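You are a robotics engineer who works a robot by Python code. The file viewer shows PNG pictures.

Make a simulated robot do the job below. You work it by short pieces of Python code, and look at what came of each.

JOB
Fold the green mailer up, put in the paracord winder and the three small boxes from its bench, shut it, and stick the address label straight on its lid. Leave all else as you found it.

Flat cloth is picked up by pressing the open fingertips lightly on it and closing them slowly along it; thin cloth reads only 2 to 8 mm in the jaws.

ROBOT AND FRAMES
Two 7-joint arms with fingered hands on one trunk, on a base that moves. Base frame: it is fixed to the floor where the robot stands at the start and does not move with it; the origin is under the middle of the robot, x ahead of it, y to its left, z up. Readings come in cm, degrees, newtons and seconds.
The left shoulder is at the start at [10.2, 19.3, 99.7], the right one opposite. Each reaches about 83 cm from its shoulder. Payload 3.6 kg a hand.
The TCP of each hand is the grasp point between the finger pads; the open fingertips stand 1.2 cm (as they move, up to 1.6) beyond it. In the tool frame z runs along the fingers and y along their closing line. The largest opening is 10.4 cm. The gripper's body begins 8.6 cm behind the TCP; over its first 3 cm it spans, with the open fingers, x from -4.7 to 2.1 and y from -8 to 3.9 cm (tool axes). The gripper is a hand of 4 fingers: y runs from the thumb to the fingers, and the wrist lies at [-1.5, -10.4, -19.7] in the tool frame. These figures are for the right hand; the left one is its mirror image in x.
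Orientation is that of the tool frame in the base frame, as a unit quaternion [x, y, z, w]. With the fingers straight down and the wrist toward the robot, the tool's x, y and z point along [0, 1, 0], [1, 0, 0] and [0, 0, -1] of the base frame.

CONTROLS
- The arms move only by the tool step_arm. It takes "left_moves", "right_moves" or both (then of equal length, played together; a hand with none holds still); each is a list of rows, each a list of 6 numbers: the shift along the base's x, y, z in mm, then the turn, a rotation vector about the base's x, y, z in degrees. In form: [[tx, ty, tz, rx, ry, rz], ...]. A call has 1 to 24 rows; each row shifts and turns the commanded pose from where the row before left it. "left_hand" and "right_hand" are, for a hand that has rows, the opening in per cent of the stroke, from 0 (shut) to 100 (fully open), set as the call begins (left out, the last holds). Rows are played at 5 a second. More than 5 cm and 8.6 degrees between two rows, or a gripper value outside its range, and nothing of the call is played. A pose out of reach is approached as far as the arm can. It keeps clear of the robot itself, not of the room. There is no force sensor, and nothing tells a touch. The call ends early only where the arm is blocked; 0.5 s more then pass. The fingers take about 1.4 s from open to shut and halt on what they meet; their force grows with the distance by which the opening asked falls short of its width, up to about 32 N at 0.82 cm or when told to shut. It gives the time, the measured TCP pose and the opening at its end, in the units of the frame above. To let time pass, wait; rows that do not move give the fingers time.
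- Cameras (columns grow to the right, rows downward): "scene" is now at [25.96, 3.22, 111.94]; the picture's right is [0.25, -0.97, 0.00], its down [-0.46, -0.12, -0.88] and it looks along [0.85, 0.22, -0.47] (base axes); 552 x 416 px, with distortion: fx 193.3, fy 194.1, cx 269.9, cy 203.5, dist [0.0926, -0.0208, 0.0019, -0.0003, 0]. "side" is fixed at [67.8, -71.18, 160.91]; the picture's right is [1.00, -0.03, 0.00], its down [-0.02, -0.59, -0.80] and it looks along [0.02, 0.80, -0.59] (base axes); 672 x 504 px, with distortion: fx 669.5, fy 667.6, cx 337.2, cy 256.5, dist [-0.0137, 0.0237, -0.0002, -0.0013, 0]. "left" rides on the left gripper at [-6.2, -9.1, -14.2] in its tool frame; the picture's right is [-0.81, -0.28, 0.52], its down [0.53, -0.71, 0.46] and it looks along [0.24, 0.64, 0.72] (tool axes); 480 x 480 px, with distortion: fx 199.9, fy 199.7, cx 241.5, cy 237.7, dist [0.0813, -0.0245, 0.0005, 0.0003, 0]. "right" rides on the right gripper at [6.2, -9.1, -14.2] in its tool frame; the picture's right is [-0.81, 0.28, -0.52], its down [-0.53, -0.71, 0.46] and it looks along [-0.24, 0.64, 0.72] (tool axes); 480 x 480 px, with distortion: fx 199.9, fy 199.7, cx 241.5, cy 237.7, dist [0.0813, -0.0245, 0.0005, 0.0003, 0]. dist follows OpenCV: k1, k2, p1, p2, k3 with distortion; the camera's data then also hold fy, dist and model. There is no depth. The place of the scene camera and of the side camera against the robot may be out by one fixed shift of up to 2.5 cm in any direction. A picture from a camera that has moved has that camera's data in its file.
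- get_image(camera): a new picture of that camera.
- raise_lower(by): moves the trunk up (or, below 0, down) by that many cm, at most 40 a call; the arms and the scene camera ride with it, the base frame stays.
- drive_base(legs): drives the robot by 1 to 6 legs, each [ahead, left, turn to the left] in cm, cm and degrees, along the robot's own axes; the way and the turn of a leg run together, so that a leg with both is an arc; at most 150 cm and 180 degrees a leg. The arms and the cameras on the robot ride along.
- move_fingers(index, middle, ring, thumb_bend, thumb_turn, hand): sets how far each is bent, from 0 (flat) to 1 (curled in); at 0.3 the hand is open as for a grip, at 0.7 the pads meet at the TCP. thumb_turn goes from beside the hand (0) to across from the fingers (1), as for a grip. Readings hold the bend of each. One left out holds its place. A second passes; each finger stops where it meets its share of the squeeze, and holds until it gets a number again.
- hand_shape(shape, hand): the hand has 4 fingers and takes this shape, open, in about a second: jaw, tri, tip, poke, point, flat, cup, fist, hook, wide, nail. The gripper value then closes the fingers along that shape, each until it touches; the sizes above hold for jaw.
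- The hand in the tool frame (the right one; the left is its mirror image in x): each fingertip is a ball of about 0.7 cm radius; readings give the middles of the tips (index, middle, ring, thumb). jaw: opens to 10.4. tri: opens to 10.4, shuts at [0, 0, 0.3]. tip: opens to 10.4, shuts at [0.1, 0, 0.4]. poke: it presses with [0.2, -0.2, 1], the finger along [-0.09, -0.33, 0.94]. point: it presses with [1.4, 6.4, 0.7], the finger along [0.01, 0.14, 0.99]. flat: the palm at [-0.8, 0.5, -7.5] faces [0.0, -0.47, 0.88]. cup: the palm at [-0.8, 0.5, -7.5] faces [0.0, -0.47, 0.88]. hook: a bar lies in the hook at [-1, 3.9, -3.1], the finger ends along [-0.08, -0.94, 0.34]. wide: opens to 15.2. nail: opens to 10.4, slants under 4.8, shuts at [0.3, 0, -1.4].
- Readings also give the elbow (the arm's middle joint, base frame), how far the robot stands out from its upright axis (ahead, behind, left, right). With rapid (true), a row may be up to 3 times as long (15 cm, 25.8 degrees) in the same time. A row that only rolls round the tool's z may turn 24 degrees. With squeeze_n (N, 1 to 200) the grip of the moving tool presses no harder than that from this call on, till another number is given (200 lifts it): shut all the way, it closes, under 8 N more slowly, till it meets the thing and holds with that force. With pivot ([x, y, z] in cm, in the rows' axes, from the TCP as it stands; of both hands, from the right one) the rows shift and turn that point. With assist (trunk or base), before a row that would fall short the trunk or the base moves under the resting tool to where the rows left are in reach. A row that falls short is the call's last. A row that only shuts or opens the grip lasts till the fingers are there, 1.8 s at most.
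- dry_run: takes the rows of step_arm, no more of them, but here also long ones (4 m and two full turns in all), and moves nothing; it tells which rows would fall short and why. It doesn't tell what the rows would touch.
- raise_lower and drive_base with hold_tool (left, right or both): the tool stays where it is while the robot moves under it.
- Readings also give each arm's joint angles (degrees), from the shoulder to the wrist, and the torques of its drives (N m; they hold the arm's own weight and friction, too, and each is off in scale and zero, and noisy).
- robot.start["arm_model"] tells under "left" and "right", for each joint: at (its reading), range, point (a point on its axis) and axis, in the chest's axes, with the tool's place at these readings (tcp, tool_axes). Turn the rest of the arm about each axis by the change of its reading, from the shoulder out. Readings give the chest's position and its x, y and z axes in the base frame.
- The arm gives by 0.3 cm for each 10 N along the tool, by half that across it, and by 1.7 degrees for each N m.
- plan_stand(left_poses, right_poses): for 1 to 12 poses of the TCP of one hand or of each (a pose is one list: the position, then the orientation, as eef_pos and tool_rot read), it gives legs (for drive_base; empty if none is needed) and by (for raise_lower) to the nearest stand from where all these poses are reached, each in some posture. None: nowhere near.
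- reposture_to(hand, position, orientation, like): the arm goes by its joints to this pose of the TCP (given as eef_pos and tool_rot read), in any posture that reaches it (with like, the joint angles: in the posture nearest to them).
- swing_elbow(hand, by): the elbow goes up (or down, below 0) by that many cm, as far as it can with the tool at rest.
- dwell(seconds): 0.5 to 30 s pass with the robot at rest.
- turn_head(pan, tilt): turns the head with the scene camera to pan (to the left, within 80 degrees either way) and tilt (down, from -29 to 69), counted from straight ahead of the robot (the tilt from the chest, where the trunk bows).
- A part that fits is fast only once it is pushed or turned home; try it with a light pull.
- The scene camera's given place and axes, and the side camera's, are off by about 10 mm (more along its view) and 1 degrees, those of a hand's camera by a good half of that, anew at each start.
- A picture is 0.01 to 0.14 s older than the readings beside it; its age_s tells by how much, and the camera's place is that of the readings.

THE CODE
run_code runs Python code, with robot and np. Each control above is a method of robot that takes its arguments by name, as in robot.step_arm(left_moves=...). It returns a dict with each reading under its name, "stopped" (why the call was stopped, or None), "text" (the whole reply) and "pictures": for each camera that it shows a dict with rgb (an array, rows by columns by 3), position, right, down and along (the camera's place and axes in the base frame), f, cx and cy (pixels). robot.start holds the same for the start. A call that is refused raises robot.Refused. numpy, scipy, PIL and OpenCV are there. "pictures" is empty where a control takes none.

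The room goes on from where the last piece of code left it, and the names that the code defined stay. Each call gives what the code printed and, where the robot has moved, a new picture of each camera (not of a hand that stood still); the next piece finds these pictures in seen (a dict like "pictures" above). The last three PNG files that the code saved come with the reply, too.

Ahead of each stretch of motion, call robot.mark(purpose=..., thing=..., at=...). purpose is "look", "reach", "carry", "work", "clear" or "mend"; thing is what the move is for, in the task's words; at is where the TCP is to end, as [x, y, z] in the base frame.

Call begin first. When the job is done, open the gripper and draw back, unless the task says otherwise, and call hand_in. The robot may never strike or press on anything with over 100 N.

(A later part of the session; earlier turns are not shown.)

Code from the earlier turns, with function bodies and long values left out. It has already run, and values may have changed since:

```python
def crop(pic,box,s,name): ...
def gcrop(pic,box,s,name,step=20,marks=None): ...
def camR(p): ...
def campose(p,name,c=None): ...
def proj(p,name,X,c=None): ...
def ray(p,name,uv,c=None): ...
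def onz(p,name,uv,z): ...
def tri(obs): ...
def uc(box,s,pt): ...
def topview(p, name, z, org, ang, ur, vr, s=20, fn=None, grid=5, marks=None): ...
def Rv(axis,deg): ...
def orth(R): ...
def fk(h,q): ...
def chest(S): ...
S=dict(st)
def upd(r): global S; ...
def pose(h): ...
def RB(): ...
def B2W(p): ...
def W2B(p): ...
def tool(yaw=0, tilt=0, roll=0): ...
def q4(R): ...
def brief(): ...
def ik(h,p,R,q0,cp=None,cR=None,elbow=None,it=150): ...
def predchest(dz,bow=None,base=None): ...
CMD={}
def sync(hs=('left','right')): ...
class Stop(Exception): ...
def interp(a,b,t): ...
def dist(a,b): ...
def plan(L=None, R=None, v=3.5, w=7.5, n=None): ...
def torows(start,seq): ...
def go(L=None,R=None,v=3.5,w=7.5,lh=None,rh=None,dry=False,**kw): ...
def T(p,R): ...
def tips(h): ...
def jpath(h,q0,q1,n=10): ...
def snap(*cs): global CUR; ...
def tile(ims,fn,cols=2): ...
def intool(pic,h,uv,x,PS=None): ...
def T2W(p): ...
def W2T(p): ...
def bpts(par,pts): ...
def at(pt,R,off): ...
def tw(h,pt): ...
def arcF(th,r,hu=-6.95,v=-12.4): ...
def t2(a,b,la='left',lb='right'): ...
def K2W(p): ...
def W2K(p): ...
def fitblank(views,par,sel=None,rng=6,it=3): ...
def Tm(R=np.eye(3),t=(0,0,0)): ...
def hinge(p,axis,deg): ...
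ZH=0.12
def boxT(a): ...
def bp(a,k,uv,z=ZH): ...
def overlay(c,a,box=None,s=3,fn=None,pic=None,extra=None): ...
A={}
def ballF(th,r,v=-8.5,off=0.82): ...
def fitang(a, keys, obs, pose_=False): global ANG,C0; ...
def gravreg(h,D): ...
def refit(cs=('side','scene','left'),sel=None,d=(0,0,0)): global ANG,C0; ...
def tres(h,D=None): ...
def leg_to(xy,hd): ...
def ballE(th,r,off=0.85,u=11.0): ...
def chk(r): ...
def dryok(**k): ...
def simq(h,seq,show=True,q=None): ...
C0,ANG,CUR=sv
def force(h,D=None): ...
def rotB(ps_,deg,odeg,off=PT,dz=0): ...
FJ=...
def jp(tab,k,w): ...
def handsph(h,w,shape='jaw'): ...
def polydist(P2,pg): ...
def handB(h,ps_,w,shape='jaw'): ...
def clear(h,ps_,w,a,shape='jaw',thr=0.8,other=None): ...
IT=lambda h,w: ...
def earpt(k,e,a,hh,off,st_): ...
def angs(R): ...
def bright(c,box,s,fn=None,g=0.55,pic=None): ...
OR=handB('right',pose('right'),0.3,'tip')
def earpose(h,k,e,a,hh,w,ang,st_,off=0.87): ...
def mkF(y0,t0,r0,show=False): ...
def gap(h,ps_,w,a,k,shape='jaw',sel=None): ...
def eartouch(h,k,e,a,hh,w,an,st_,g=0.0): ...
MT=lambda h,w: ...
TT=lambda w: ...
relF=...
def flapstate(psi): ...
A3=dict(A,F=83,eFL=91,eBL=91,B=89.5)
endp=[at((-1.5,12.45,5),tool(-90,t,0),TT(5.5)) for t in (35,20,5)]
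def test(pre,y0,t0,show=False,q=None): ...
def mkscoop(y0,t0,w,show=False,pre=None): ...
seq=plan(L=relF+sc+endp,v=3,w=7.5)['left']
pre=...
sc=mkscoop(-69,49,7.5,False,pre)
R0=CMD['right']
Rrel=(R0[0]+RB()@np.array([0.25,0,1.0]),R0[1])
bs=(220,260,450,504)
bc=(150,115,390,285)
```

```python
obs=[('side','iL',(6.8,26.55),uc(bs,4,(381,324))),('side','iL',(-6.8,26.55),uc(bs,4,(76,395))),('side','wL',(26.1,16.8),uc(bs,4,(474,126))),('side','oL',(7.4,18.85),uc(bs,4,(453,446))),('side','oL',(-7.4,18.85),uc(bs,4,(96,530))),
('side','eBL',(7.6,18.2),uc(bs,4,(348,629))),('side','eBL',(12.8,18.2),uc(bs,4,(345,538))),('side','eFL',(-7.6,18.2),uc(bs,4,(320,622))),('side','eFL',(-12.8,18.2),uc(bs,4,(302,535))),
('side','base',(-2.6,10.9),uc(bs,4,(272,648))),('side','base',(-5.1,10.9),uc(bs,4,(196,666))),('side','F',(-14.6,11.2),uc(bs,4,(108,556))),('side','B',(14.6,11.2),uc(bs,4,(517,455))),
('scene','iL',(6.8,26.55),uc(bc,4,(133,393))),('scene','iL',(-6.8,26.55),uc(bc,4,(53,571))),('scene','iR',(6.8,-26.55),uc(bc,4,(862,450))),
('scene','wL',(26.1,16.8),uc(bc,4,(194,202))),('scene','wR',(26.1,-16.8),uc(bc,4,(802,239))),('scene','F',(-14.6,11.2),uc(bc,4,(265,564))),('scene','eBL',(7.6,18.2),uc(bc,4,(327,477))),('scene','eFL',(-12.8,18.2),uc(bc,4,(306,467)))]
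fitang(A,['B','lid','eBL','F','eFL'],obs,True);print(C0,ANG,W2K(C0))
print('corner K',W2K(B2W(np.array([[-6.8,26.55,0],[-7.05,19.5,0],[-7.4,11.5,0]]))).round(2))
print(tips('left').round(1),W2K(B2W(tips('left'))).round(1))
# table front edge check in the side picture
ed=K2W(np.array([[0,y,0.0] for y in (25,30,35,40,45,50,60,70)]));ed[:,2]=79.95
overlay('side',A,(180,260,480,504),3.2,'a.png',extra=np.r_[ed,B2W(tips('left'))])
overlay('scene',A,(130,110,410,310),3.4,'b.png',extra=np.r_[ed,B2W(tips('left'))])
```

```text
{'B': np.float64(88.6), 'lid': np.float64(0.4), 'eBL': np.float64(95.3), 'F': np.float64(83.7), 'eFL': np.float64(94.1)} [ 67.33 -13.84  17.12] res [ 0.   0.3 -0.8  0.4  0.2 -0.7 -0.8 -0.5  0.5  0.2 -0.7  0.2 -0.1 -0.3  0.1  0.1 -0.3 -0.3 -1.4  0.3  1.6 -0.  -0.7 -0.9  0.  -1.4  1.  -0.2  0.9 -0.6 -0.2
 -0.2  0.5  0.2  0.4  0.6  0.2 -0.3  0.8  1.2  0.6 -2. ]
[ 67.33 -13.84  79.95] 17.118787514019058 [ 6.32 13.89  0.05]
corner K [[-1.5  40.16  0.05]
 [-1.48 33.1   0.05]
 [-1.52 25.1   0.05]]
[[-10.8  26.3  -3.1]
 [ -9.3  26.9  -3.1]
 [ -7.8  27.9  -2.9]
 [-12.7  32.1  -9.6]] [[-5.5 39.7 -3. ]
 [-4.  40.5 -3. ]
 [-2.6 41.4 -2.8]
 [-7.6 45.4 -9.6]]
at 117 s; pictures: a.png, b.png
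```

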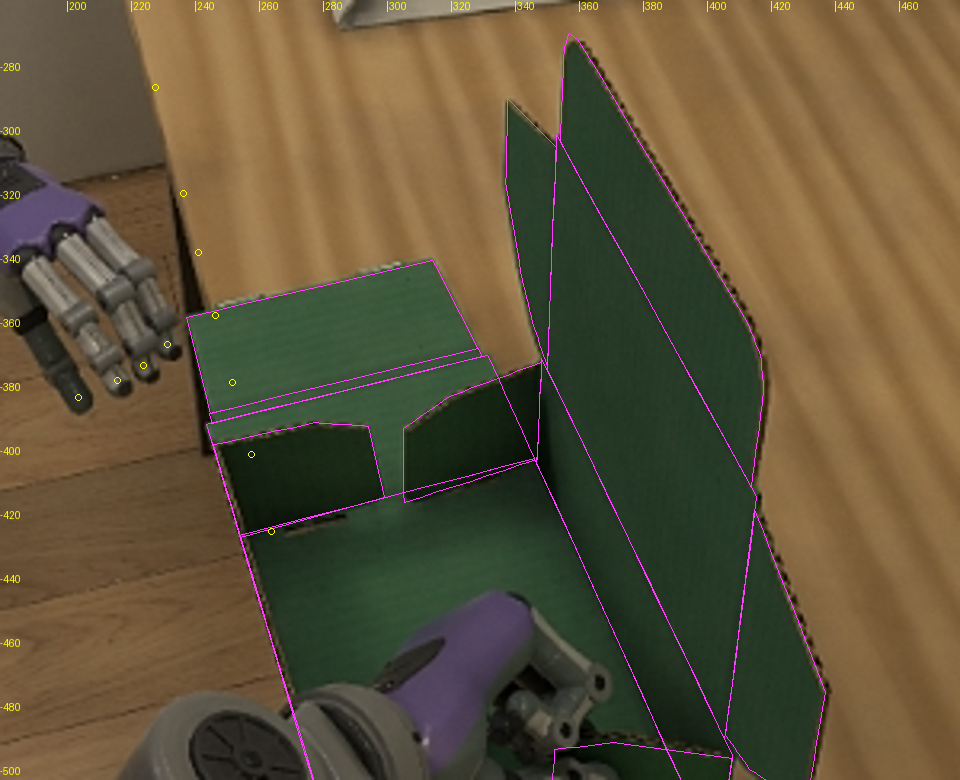

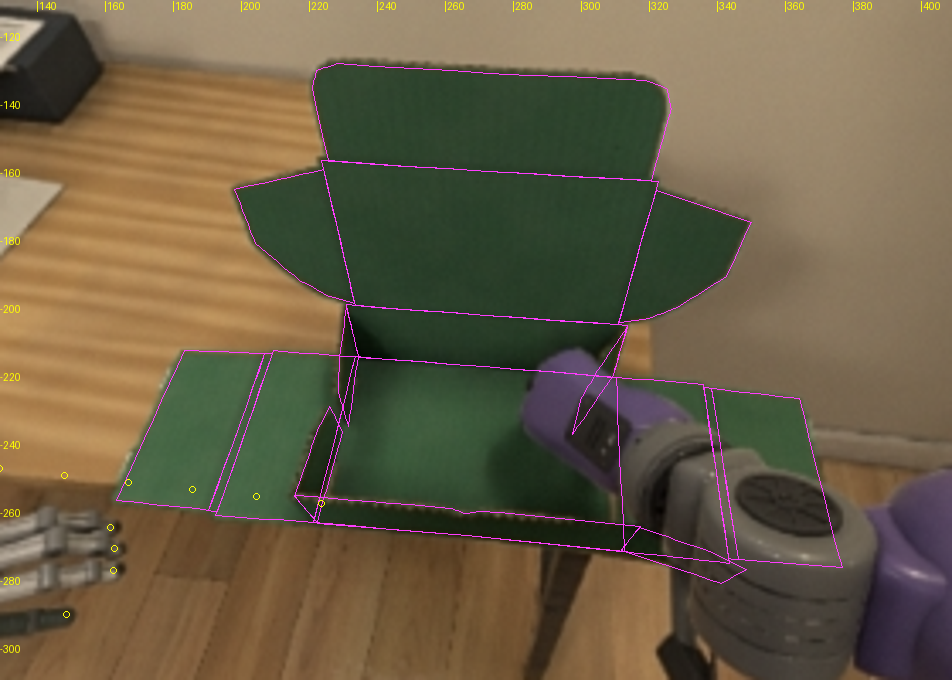

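```python
RT=lambda h,w:np.r_[-2.75*(1 if h=='right' else -1),jp(FJ,'tip',w)+[0,-0.35]]
C0=C0+RB()@np.array([-1.4,0,0])
R1=(CMD['right'][0]+RB()@np.array([-1.45,0,-0.1]),CMD['right'][1])
Ru=tool(-73,49,0)
kx=-1.25;pk=K2W(np.array([[kx,38.2,0.0]]))[0];pb=W2B(pk);pb[2]=-3.0;print(pb)
under=at(pb,Ru,RT('left',7.4))
mid=interp(CMD['left'],under,0.5)
for ps in (mid,under): print(clear('left',ps,7.4,A,'jaw',1.0))
_=simq('left',[mid,under])
robot.mark(purpose="reach",thing="left side wall of the mailer",at=[float(x) for x in under[0]])
try:
    r=go(L=[interp(CMD['left'],under,0.25),interp(CMD['left'],under,0.6),under],R=[interp(CMD['right'],R1,0.5),R1,R1],v=2,w=6)
except Stop as e: print('STOP',e)
snap();brief();print(tips('left').round(1),W2K(B2W(tips('left'))).round(1));print(force('left'),force('right'))
overlay('side',A,(180,260,480,504),3.2,'a.png')
overlay('scene',A,(130,110,410,310),3.4,'b.png')
bright('left',(120,110,330,280),4.5,'c.png',0.6)
```

```text
[-5.22 24.58 -3.  ]
ring/iL:0.6 mid/iL:0.7 ringtip/iL:0.8
ring/iL:-0.3 mid/iL:-0.3 ringtip/table:0.5 ring/table:0.7 ringtip/iL:0.9
[  31.   52.  -36.   53.  157.  -86. -132.] 0.0 el [-34.  39.  19.] wr [-16.  49.  -1.]
[  35.   50.  -38.   51.  154.  -88. -132.] 0.0 el [-33.  39.  19.] wr [-14.  48.  -1.]
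t 118.2 stop None robot [28.41, -30.06, 22.5] chest [32.63, -28.31, 120.28] bow 23.9
left B [-8.8  26.46 -6.35] w 7.3 wide q [32.1, 48.4, -31.2, 52.4, 149.4, -88.9, -129.6] elbow [-33.43  38.2   17.84]
right B [ 2.8  -8.61  4.1 ] w 0.0 tip q [64.4, 49.4, -85.5, 132.4, -15.9, -63.7, 23.6] elbow [-16.54 -43.46  21.73]
[[-8.4 23.3 -3.3]
 [-6.9 23.7 -3.3]
 [-5.3 24.5 -3.1]
 [-9.6 29.1 -9.9]] [[-4.4 36.7 -3.2]
 [-2.8 37.3 -3.2]
 [-1.3 38.1 -3. ]
 [-5.8 42.5 -9.9]]
[ 0.7 -0.4  0.9] [-1.4  1.  -3.2]
at 118 s; pictures: scene, right, left, side, a.png, b.png, c.png
```

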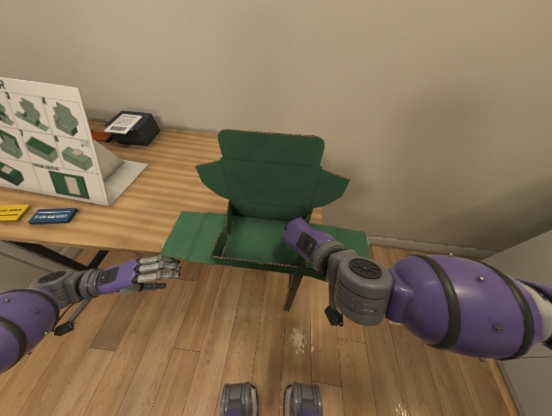

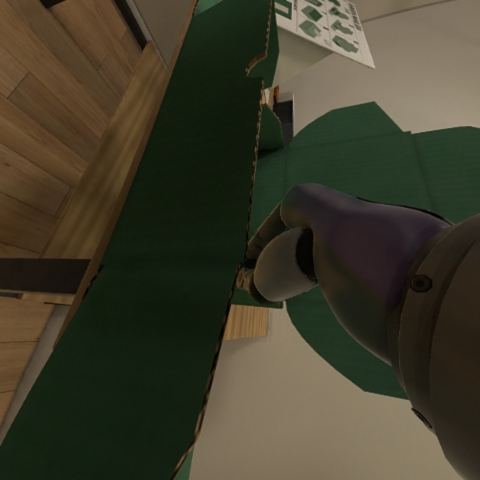

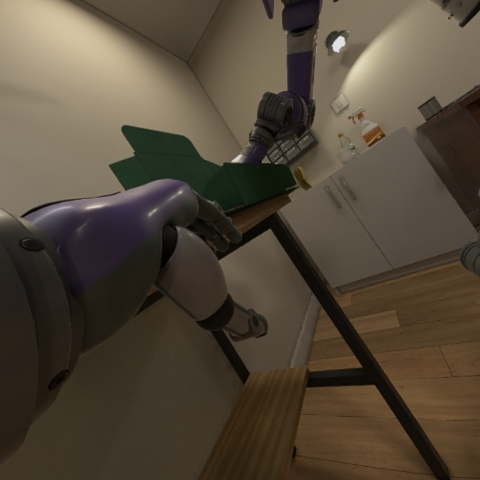

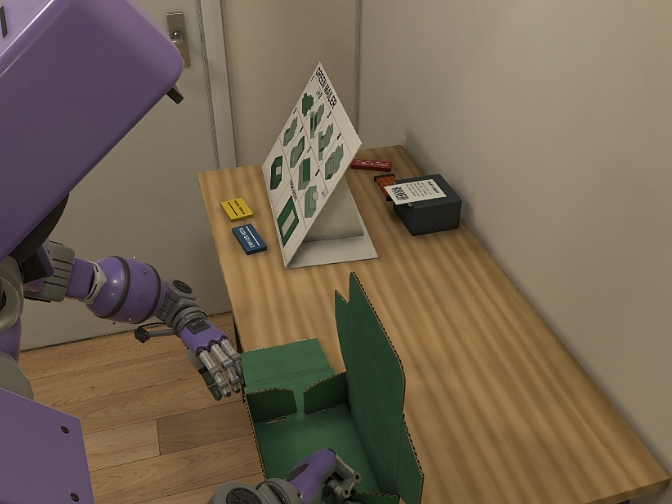

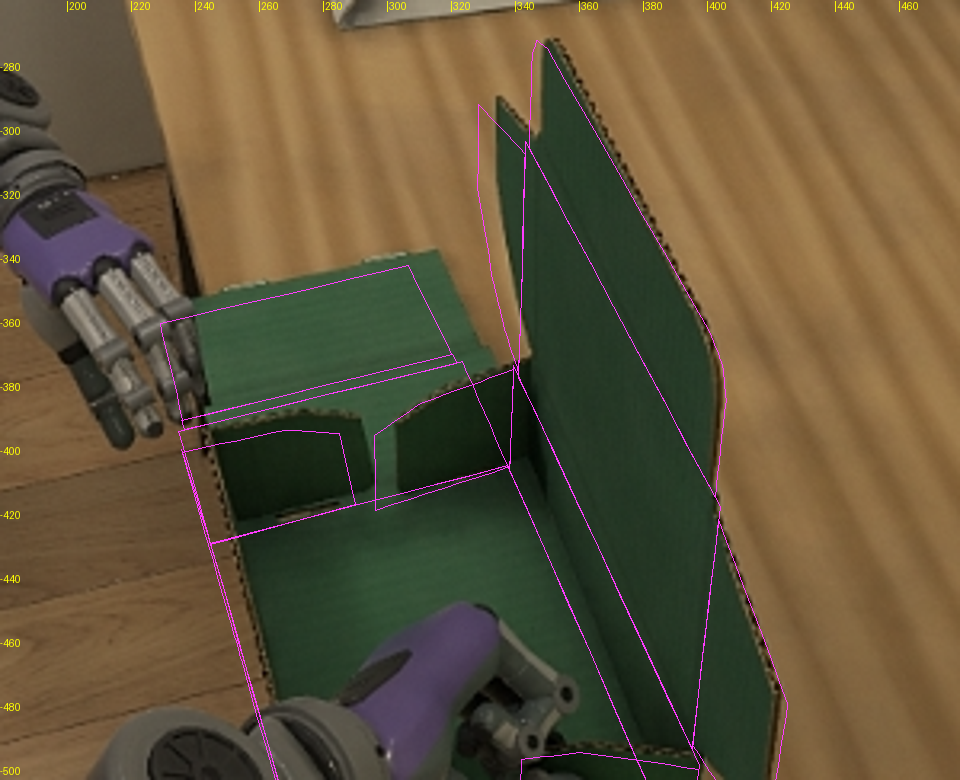

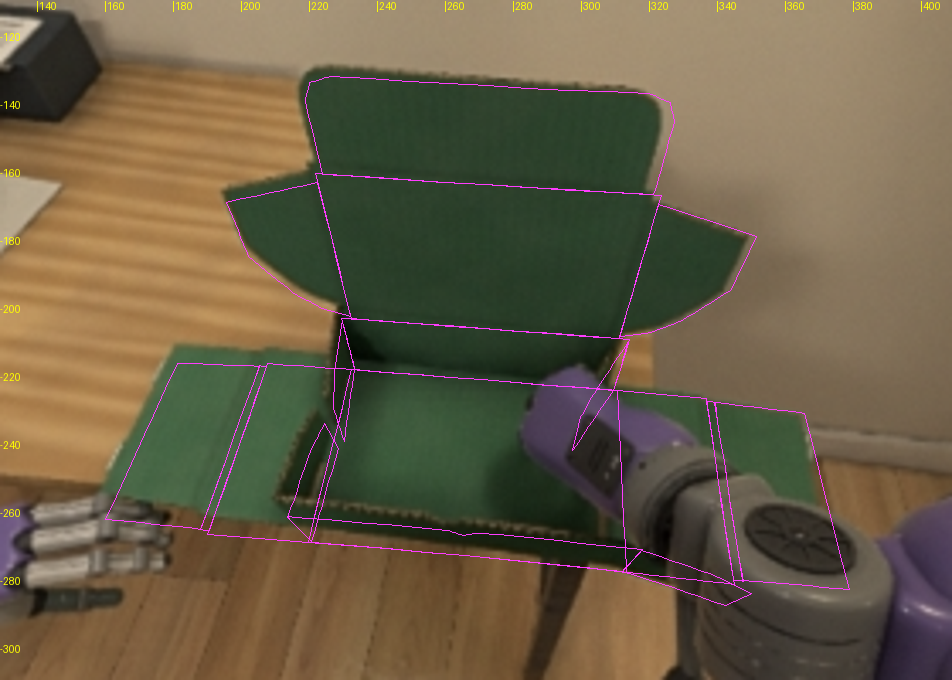

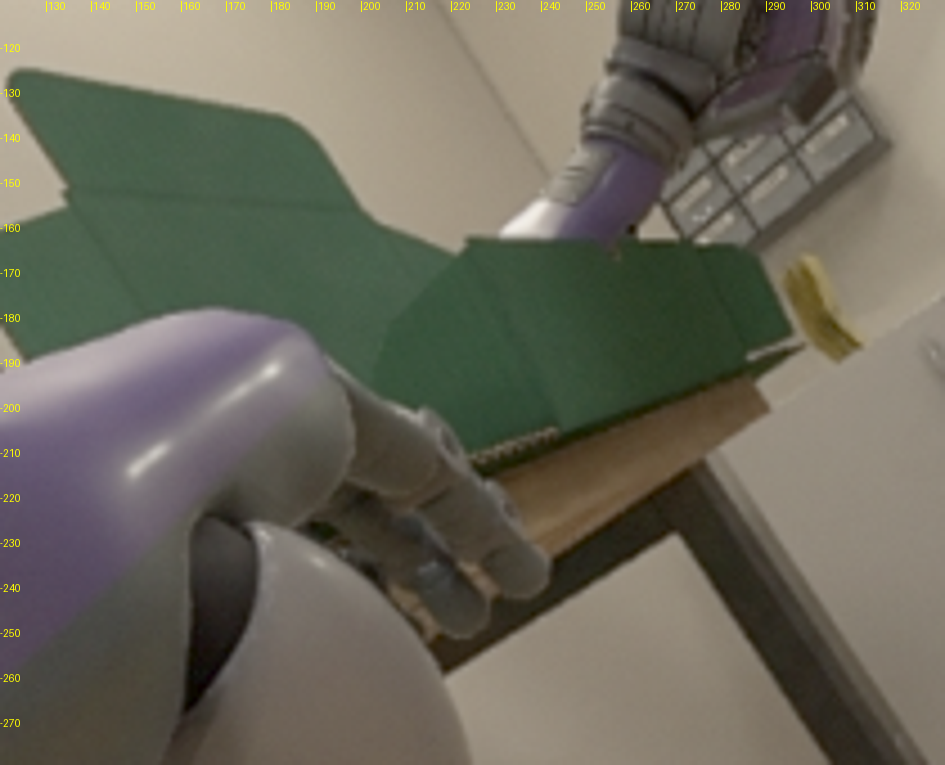

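```python
bs=(220,260,450,504);bc=(150,115,390,285)
bright('side',bs,4,'a.png',0.8);bright('scene',bc,4,'b.png',0.7)
tile([bright('side',(205,315,275,405),9,None,0.8),bright('scene',(135,230,205,290),10,None,0.7)],'c.png')
```

```text
at 118 s; pictures: a.png, b.png, c.png
```

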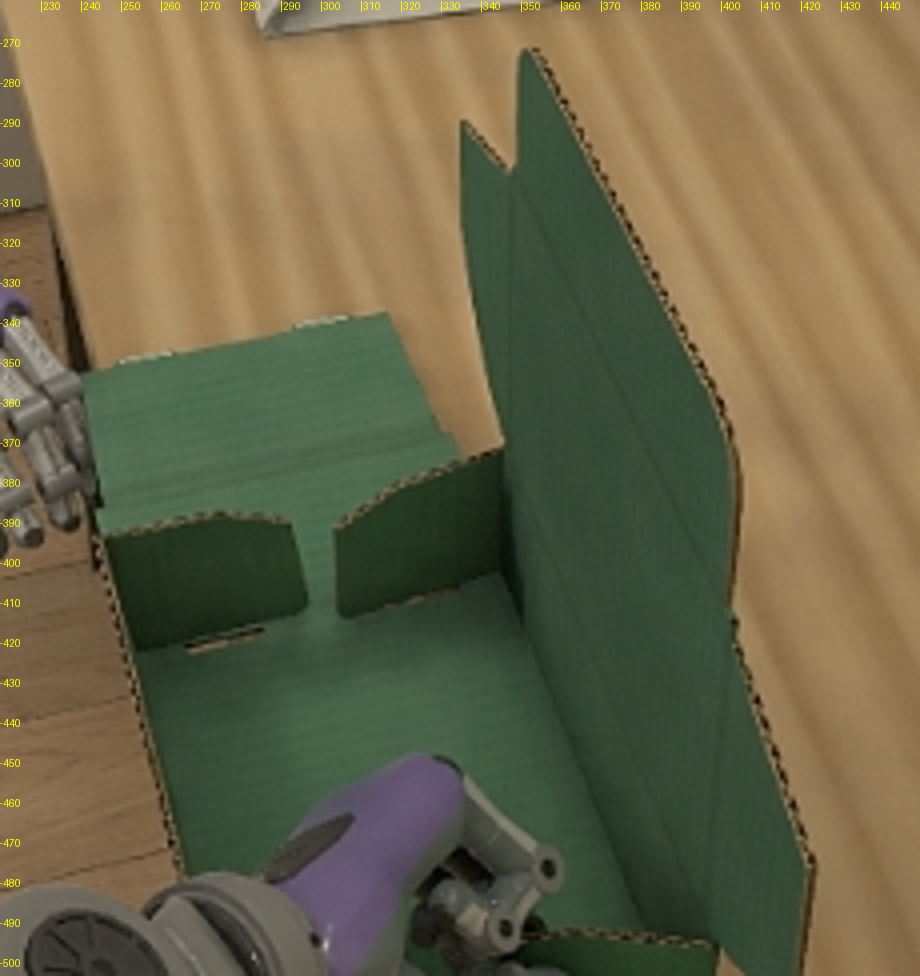

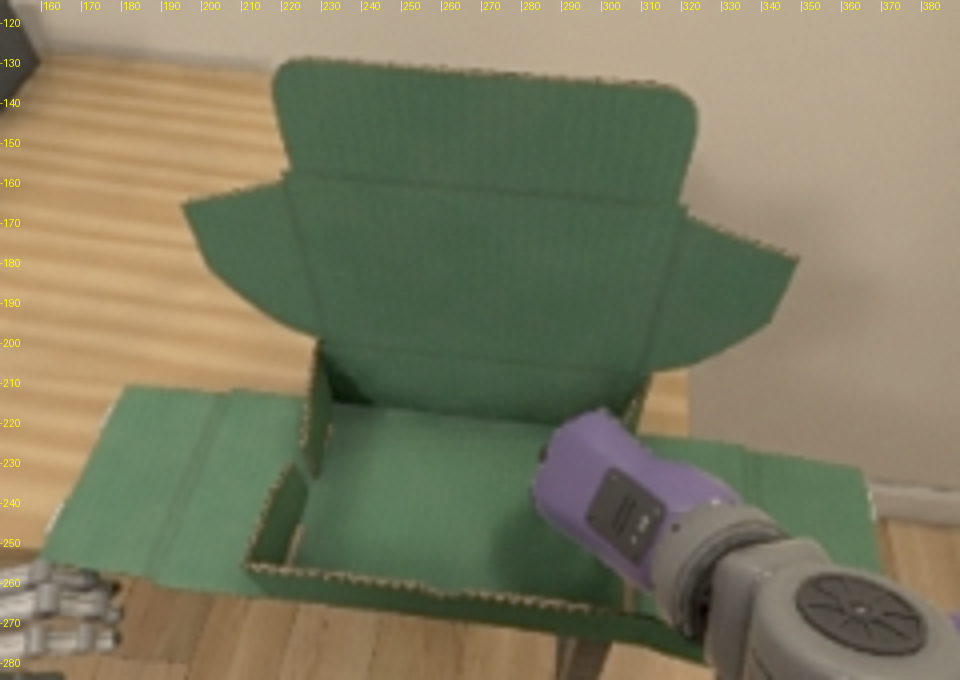

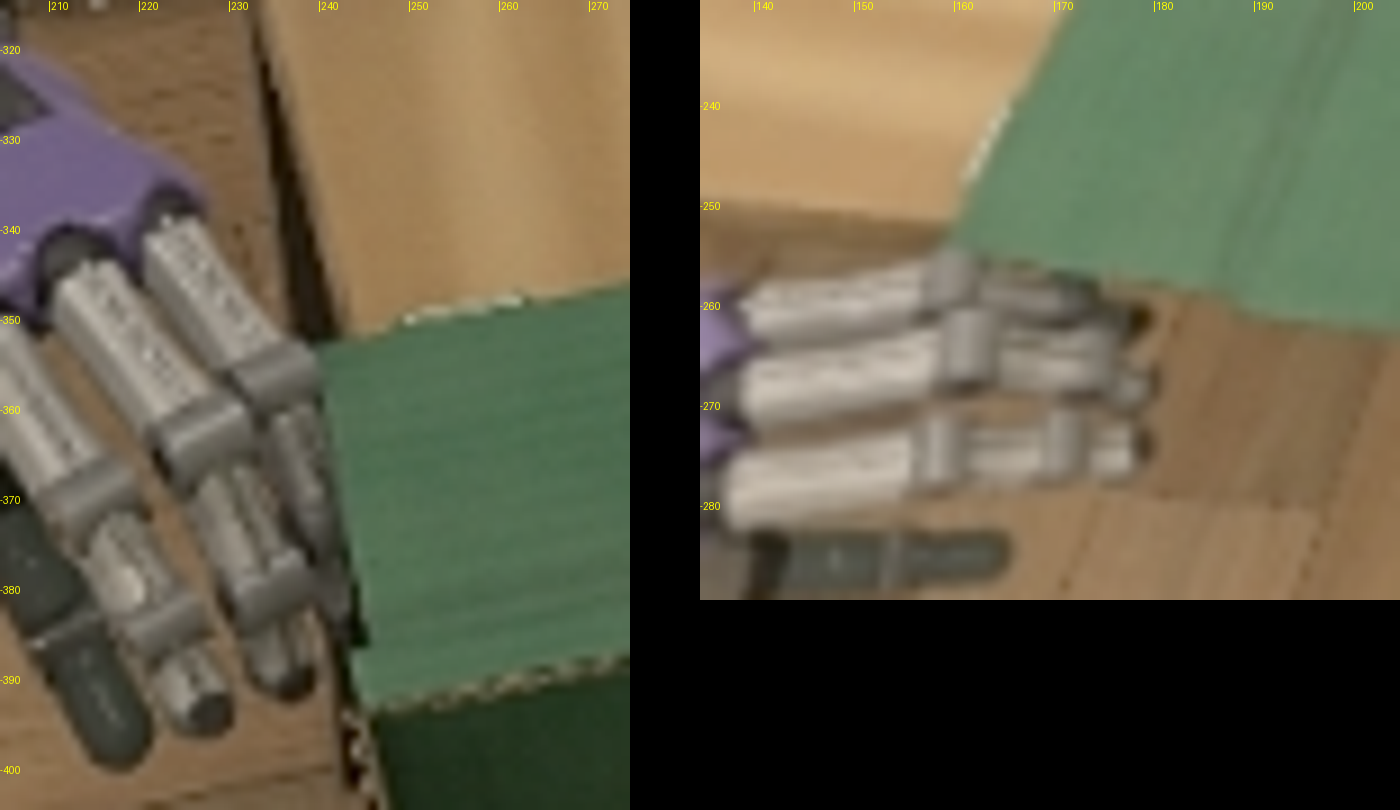

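```python
obs=[('side','iL',(6.8,26.55),uc(bs,4,(388,312))),('side','wL',(26.1,16.8),uc(bs,4,(461,121))),('side','oL',(7.4,18.85),uc(bs,4,(452,435))),('side','oL',(-7.4,18.85),uc(bs,4,(93,508))),
('side','eBL',(7.6,18.2),uc(bs,4,(339,618))),('side','eBL',(12.8,18.2),uc(bs,4,(334,528))),('side','eFL',(-7.6,18.2),uc(bs,4,(309,607))),('side','eFL',(-12.8,18.2),uc(bs,4,(291,522))),
('side','base',(-2.6,10.9),uc(bs,4,(263,632))),('side','base',(-5.1,10.9),uc(bs,4,(186,648))),('side','F',(-14.6,11.2),uc(bs,4,(99,538))),('side','B',(14.6,11.2),uc(bs,4,(506,448))),
('scene','iL',(6.8,26.55),uc(bc,4,(124,385))),('scene','iL',((-6.8,26.55),(-7.05,19.5)),uc(bc,4,(110,571))),('scene','iR',(6.8,-26.55),uc(bc,4,(860,469))),
('scene','wL',(26.1,16.8),uc(bc,4,(182,204))),('scene','wR',(26.1,-16.8),uc(bc,4,(799,259))),('scene','F',(-14.6,11.2),uc(bc,4,(246,565))),('scene','eBL',(7.6,18.2),uc(bc,4,(317,478))),('scene','eFL',(-12.8,18.2),uc(bc,4,(292,466)))]
fitang(A,['B','lid','eBL','F','eFL'],obs,True);print(C0,ANG,W2K(C0))
print('corner K',W2K(B2W(np.array([[-6.8,26.55,0],[-7.05,19.5,0],[-7.4,18.8,0],[-7.4,11.5,0],[-7.4,-11.5,0]]))).round(2))
print(tips('left').round(1),W2K(B2W(tips('left'))).round(1))
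for c,px in (('side',(242.6,352)),('side',(236,325)),('scene',(159.5,251.3)),('scene',(140,249.8))): print(c,W2K(onz(CUR[c],c,px,79.95)).round(2))
print(tips('right').round(1),W2B(CMD['right'][0]),angs(CMD['right'][1]))
```

```text
{'B': np.float64(89.4), 'lid': np.float64(1.2), 'eBL': np.float64(95.8), 'F': np.float64(83.6), 'eFL': np.float64(94.1)} [ 66.58 -13.27  15.03] res [-0.3  0.9  0.  -1.  -0.7  0.1  0.8  0.9 -0.7  0.3 -0.2 -0.3  0.4  0.4 -0.1 -0.6 -1.5  0.4  1.7  0.1 -0.9 -1.4  0.2 -1.5  1.7  0.3  0.  -0.2 -0.5  0.4  0.1
  0.3  0.4 -0.2 -0.3  0.6  1.3  0.5 -1.6]
[ 66.58 -13.27  79.95] 15.025161453952377 [ 5.74 14.63  0.05]
corner K [[-1.11 41.17  0.05]
 [-1.35 34.12  0.05]
 [-1.7  33.42  0.05]
 [-1.68 26.12  0.05]
 [-1.63  3.12  0.05]]
[[-10.1  22.1  -3.3]
 [ -8.5  22.7  -3.3]
 [ -7.   23.5  -3.1]
 [-11.5  27.9  -9.9]] [[-4.4 36.7 -3.2]
 [-2.8 37.3 -3.2]
 [-1.3 38.1 -3. ]
 [-5.8 42.5 -9.9]]
side [[-0.42 41.63  0.05]]
side [[-0.36 48.74  0.05]]
scene [[-0.2  41.82  0.05]]
scene [[-0.34 46.84  0.05]]
[[ 2.9 -8.5  3.8]
 [-1.3 -8.7  8.7]
 [-0.7 -9.3 10.5]
 [ 2.5 -9.4  4.4]] [ 2.05 -9.29  3.85] [ 64.5   7.3 -44.1]
at 118 s; pictures: none, as the robot has not moved
```

```python
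Rf=tool(-75,35,0)
def KB(kx,v,z):
    p=np.array([0.,v,z])
    for _ in range(3): p[0]+=kx-W2K(B2W(p))[0]
    return p
pa=at(KB(-1.8,18.3,-2.7),Rf,[3.4,10.5,-4.1])
for ps in plan(L=[pa],v=1.5,w=4)['left']: print(W2B(ps[0]).round(1),clear('left',ps,7.4,A,'jaw',1.0))
_=simq('left',[pa])
robot.mark(purpose="mend",thing="left side wall of the mailer",at=[float(x) for x in pa[0]])
try:
    p1=interp(CMD['left'],pa,0.5);p1=(p1[0]+RB()@np.array([-0.4,0.8,-0.4]),p1[1])
    r=go(L=[p1,pa],v=3.5,w=7.5)
    chk(robot.move_fingers(index=0.02,middle=0.02,ring=0.02,hand='left'))
except Stop as e: print('STOP',e)
snap();brief();print(S['left_fingertips'],tips('left').round(2),W2K(B2W(tips('left'))).round(2));print(force('left'),force('right'))
overlay('side',A,(180,260,480,504),3.2,'a.png')
overlay('scene',A,(130,110,410,310),3.4,'b.png')
```

```text
[-10.9  25.   -7.5] ring/iL:0.5 ringtip/table:0.9
[-11.3  24.6  -8.6] 
[-11.6  24.2  -9.8] 
[-12.   23.8 -10.9] 
[-12.4  23.5 -12.1] 
[  31.   49.  -36.   59.  139.  -76. -129.] 0.0 el [-36.  36.  18.] wr [-16.  43.  -2.]
t 120.7 stop None robot [28.41, -30.06, 22.5] chest [32.58, -28.36, 120.31] bow 23.8
left B [-12.48  23.45 -12.12] w 12.3 fingers q [29.4, 47.3, -31.6, 58.7, 135.2, -77.4, -127.7] elbow [-36.09  36.02  17.43]
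right B [ 2.3 -9.3  4.1] w 0.0 tip q [64.2, 49.4, -85.6, 132.1, -16.1, -63.5, 23.7] elbow [-16.08 -44.44  22.15]
[[-1.11, 8.96, -1.75], [1.09, 9.46, -1.08], [3.23, 9.22, -1.91], [0.07, -4.61, 0.31]] [[-11.93  17.03  -5.56]
 [ -9.6   16.82  -5.83]
 [ -7.7   18.01  -5.29]
 [-13.33  26.95 -15.01]] [[ -6.22  31.63  -5.51]
 [ -3.89  31.43  -5.78]
 [ -2.    32.63  -5.24]
 [ -7.65  41.55 -14.96]]
[ 1.1 -0.7  1.1] [-2.  -0.1 -2.7]
at 121 s; pictures: scene, left, side, a.png, b.png
```

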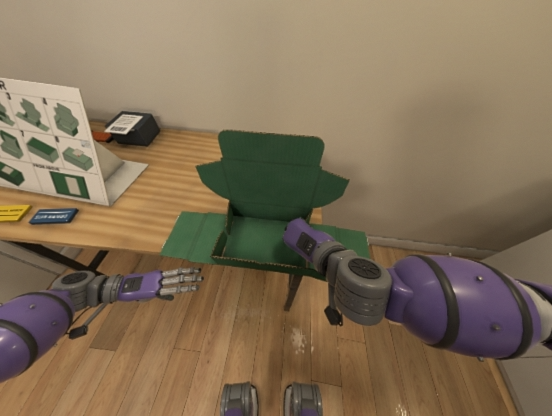

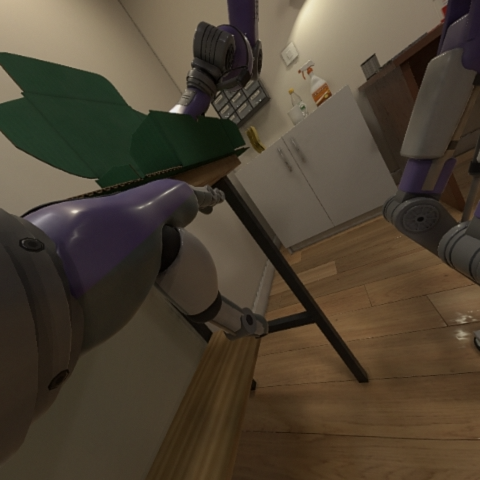

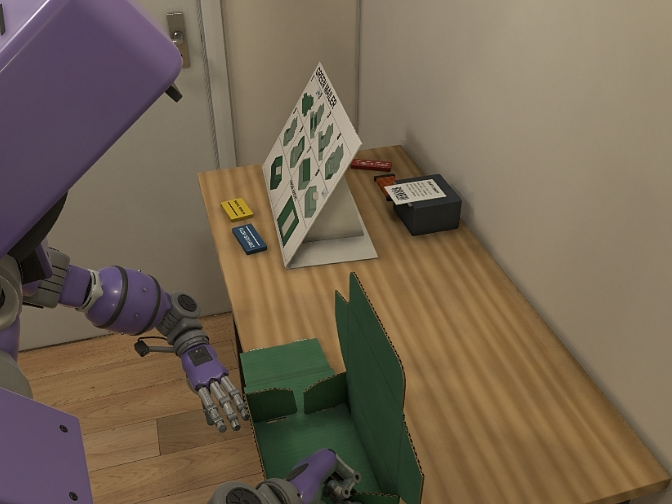

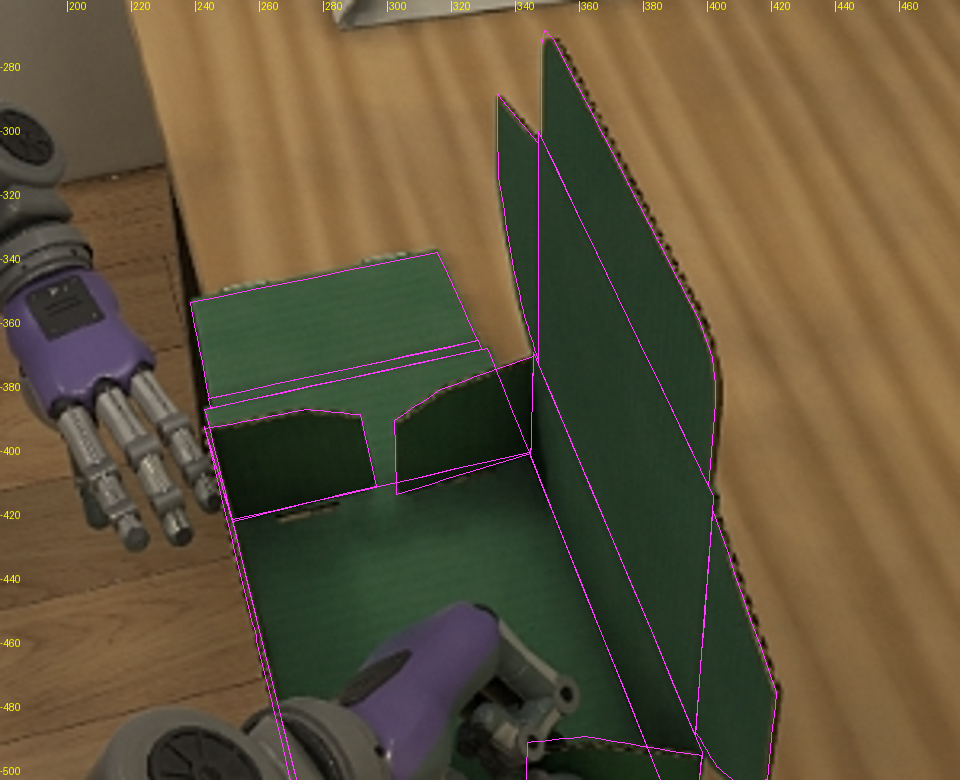

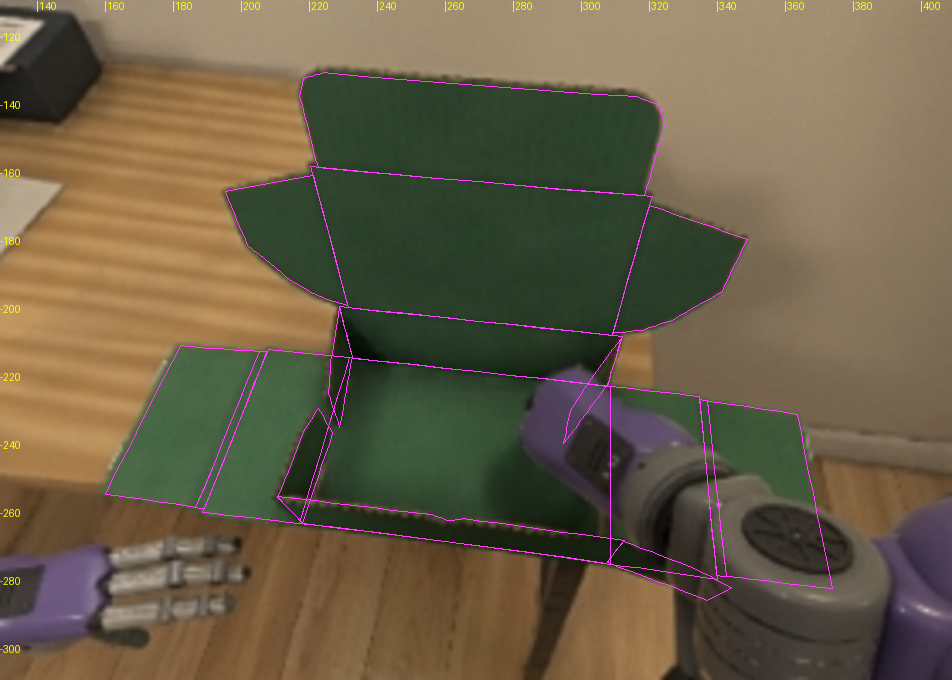

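```python
RF=np.array(S['left_fingertips'][2]);Rf=tool(-75,50,0)
err=pose('left')[0]+pose('left')[1]@RF-(CMD['left'][0]+CMD['left'][1]@RF);print('err',err@RB())
lift=[at(KB(-1.25,18.2,-1.6),tool(-75,48,0),RF),at(KB(-1.05,18.1,-0.3),Rf,RF),at(KB(-1.0,18.1,1.3),Rf,RF),at((-5.7,18.5,3.8),Rf,RF),at((-4.2,18.7,6.8),tool(-76,49,0),RF),at((-2.7,18.0,9.6),tool(-77,48,0),RF)]
for p,R in lift: print('thumb K',W2K(p+R@np.array(S['left_fingertips'][3])).round(1),'thbase',W2K(p+R@[0,-2.8,-7.2]).round(1),'palm side',W2K(p+R@[4.7,3.2,-8]).round(1))
_=simq('left',lift)
if dryok(L=lift):
    robot.mark(purpose="work",thing="left side wall of the mailer",at=[float(x) for x in lift[-1][0]])
    try:
        r=go(L=lift[:4],v=[3,1.5,1.5,2,2.5,2.5],w=7)
    except Stop as e: print('STOP',e)
    snap();brief();print(tips('left').round(2),W2K(B2W(tips('left'))).round(2));print(force('left'),force('right'))
    overlay('side',dict(A,oL=35),(180,260,480,504),3.2,'a.png')
    overlay('scene',dict(A,oL=35),(130,110,410,310),3.4,'b.png')
```

```text
err [-0.09 -0.04 -0.06]
thumb K [ -6.3  39.3 -13.3] thbase [-7.5 43.5 -6.9] palm side [-2.1 41.5 -1.9]
thumb K [ -6.   38.8 -12.3] thbase [-7.2 43.2 -6.1] palm side [-1.9 41.3 -0.9]
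thumb K [ -5.9  38.8 -10.7] thbase [-7.2 43.2 -4.5] palm side [-1.8 41.3  0.7]
thumb K [-4.9 39.2 -8.2] thbase [-6.2 43.6 -2. ] palm side [-0.8 41.7  3.2]
thumb K [-3.4 39.7 -5. ] thbase [-4.5 44.1  1.2] palm side [ 0.8 42.   6.3]
thumb K [-1.8 39.3 -2.1] thbase [-2.9 43.6  4.3] palm side [ 2.5 41.3  9.3]
[  34.   42.  -30.   48.  140.  -91. -131.] 0.0 el [-34.  34.  16.] wr [-15.  43.  -4.]
[  33.   42.  -29.   49.  142.  -91. -130.] 0.0 el [-34.  34.  16.] wr [-15.  43.  -4.]
[  31.   45.  -28.   56.  143.  -89. -128.] 0.0 el [-36.  35.  17.] wr [-15.  43.  -2.]
[  30.   47.  -27.   62.  145.  -86. -124.] 0.0 el [-36.  36.  18.] wr [-14.  43.   0.]
[  31.   51.  -26.   67.  145.  -84. -119.] 0.0 el [-36.  37.  19.] wr [-12.  44.   4.]
[  33.   53.  -26.   73.  145.  -82. -114.] 0.0 el [-36.  38.  20.] wr [-10.  43.   7.]
dry 7 every row is in reach
left fingertips at the last pose, as now bent (base frame): [[55.4, 1.3, 89.2], [57.7, 1.6, 89.0], [59.2, 3.3, 89.5], [52.8, 8.5, 77.7]]
t 122.6 stop None robot [28.41, -30.06, 22.5] chest [32.56, -28.37, 120.31] bow 23.8
left B [-10.16  21.91  -4.53] w 12.66 fingers q [29.4, 46.7, -25.4, 61.2, 143.1, -87.1, -123.3] elbow [-36.1   35.68  17.47]
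right B [ 2.21 -9.25  4.16] w 0.0 tip q [64.1, 49.4, -85.6, 132.3, -16.3, -63.6, 23.8] elbow [-16.08 -44.44  22.15]
[[-10.03  17.33   3.89]
 [ -7.79  16.98   4.51]
 [ -6.    18.39   4.11]
 [-10.8   24.57  -8.25]] [[-4.33 31.94  3.94]
 [-2.09 31.59  4.56]
 [-0.3  33.01  4.16]
 [-5.11 39.18 -8.2 ]]
[ 0.3 -0.2  3.2] [-1.   1.  -5.8]
at 123 s; pictures: scene, left, side, a.png, b.png
```

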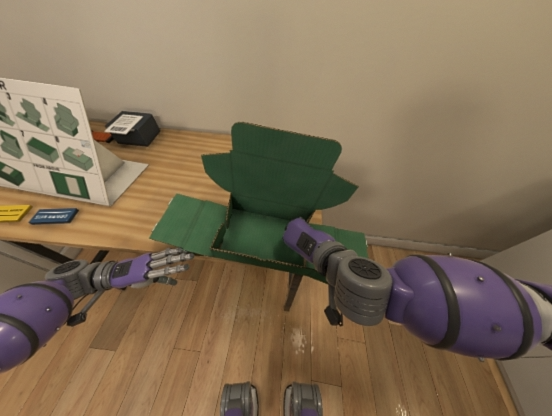

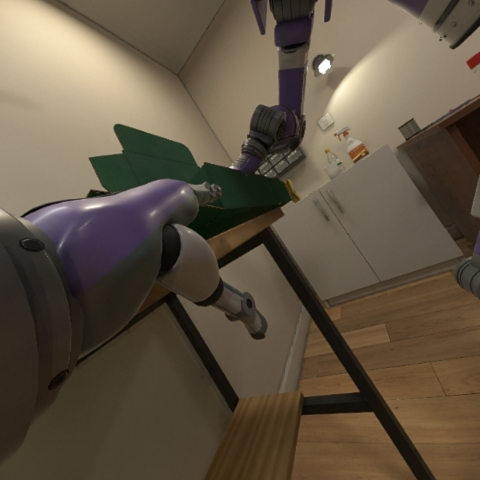

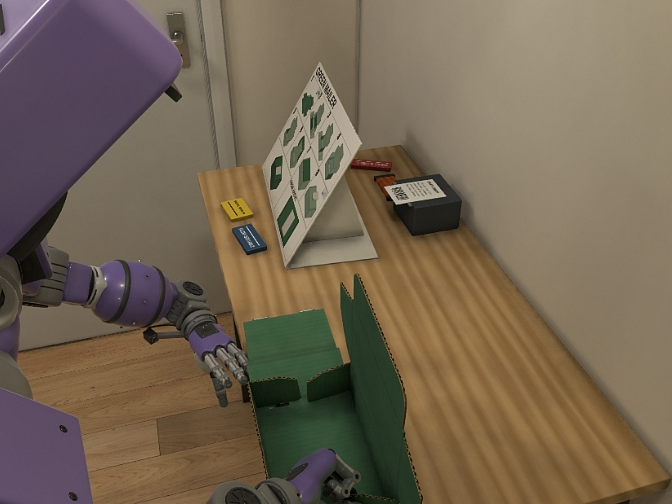

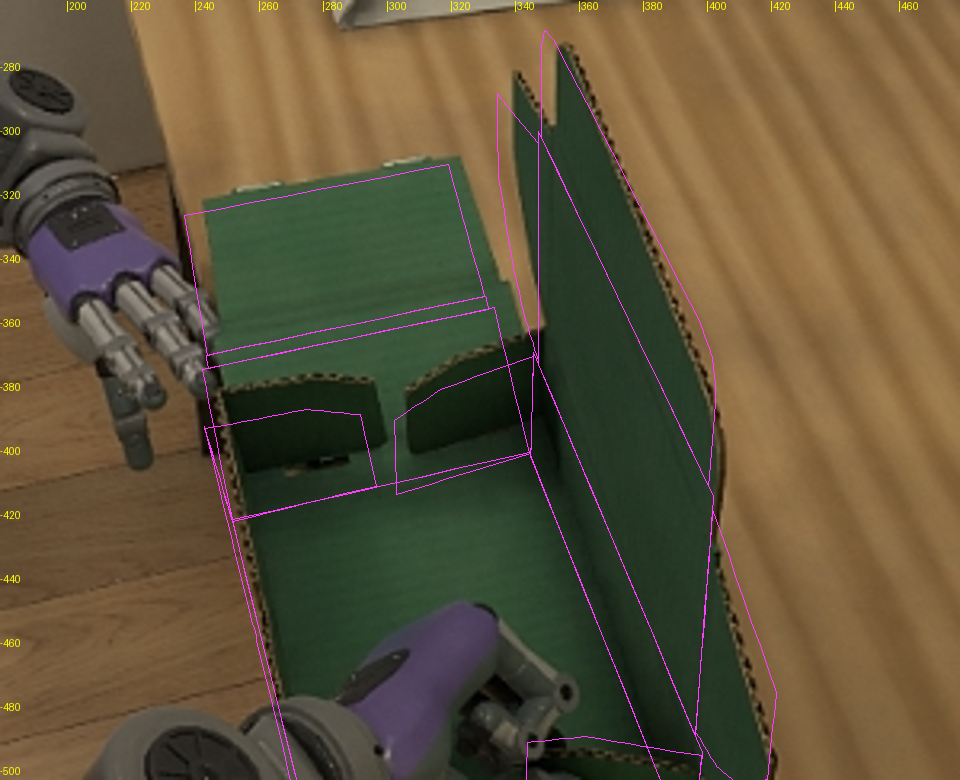

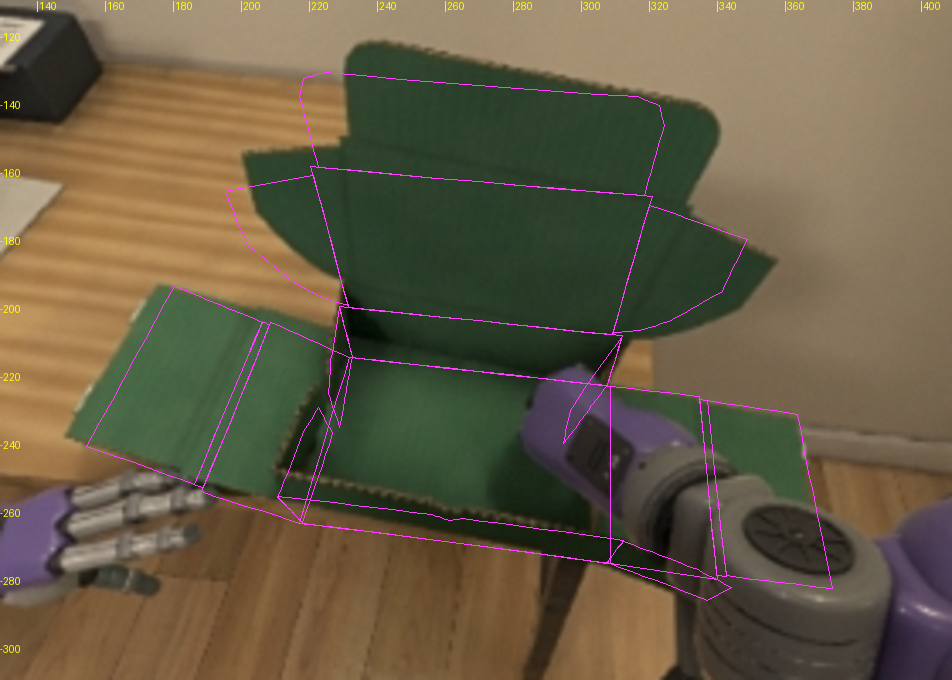

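```python
Rlight=CMD['right'];Rpress=(Rlight[0]+RB()@np.array([-0.15,0,-1.0]),Rlight[1])
lf=[at((-5.5,17.7,3.7),Rf,RF),at((-4.2,18.6,5.3),Rf,RF),at((-3.0,19.0,7.6),tool(-77,49,0),RF),at((-2.3,18.9,9.4),tool(-78,47,0),RF)]
for p,R in lf: print('thumb K',W2K(p+R@np.array(S['left_fingertips'][3])).round(1))
try:
    r=go(L=lf,R=[Rpress],v=[0.6,1.5,2,2],w=7)
except Stop as e: print('STOP',e)
snap();brief();print(tips('left').round(2),W2K(B2W(tips('left'))).round(2));print(force('left'),force('right'))
A.update(oL=48,sL=8,iL=8,B=92.4)
overlay('side',A,(180,260,480,504),3.2,'a.png')
overlay('scene',A,(130,110,410,310),3.4,'b.png')
overlay('left',A,(60,60,360,360),3,'c.png')
```

```text
thumb K [-4.7 38.4 -8.3]
thumb K [-3.4 39.3 -6.7]
thumb K [-2.1 40.1 -4.2]
thumb K [-1.3 40.5 -2.2]
t 124.7 stop None robot [28.42, -30.06, 22.5] chest [32.58, -28.36, 120.36] bow 23.8
left B [-6.55 22.97  1.28] w 12.67 fingers q [34.7, 52.5, -25.7, 70.0, 142.9, -84.4, -113.0] elbow [-34.65  37.63  19.77]
right B [ 2.2  -9.1   3.82] w 0.0 tip q [63.2, 49.0, -85.6, 131.6, -18.1, -63.1, 24.2] elbow [-16.03 -44.3   21.72]
[[-6.62 17.92  9.62]
 [-4.56 17.28 10.13]
 [-2.64 18.63  9.53]
 [-7.24 25.84 -2.16]] [[-0.91 32.54  9.67]
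 [ 1.15 31.91 10.18]
 [ 3.07 33.25  9.58]
 [-1.55 40.46 -2.11]]
[ 0.4 -1.7  1.5] [ -0.6   0.2 -16.6]
at 125 s; pictures: scene, right, left, side, a.png, b.png, c.png
```

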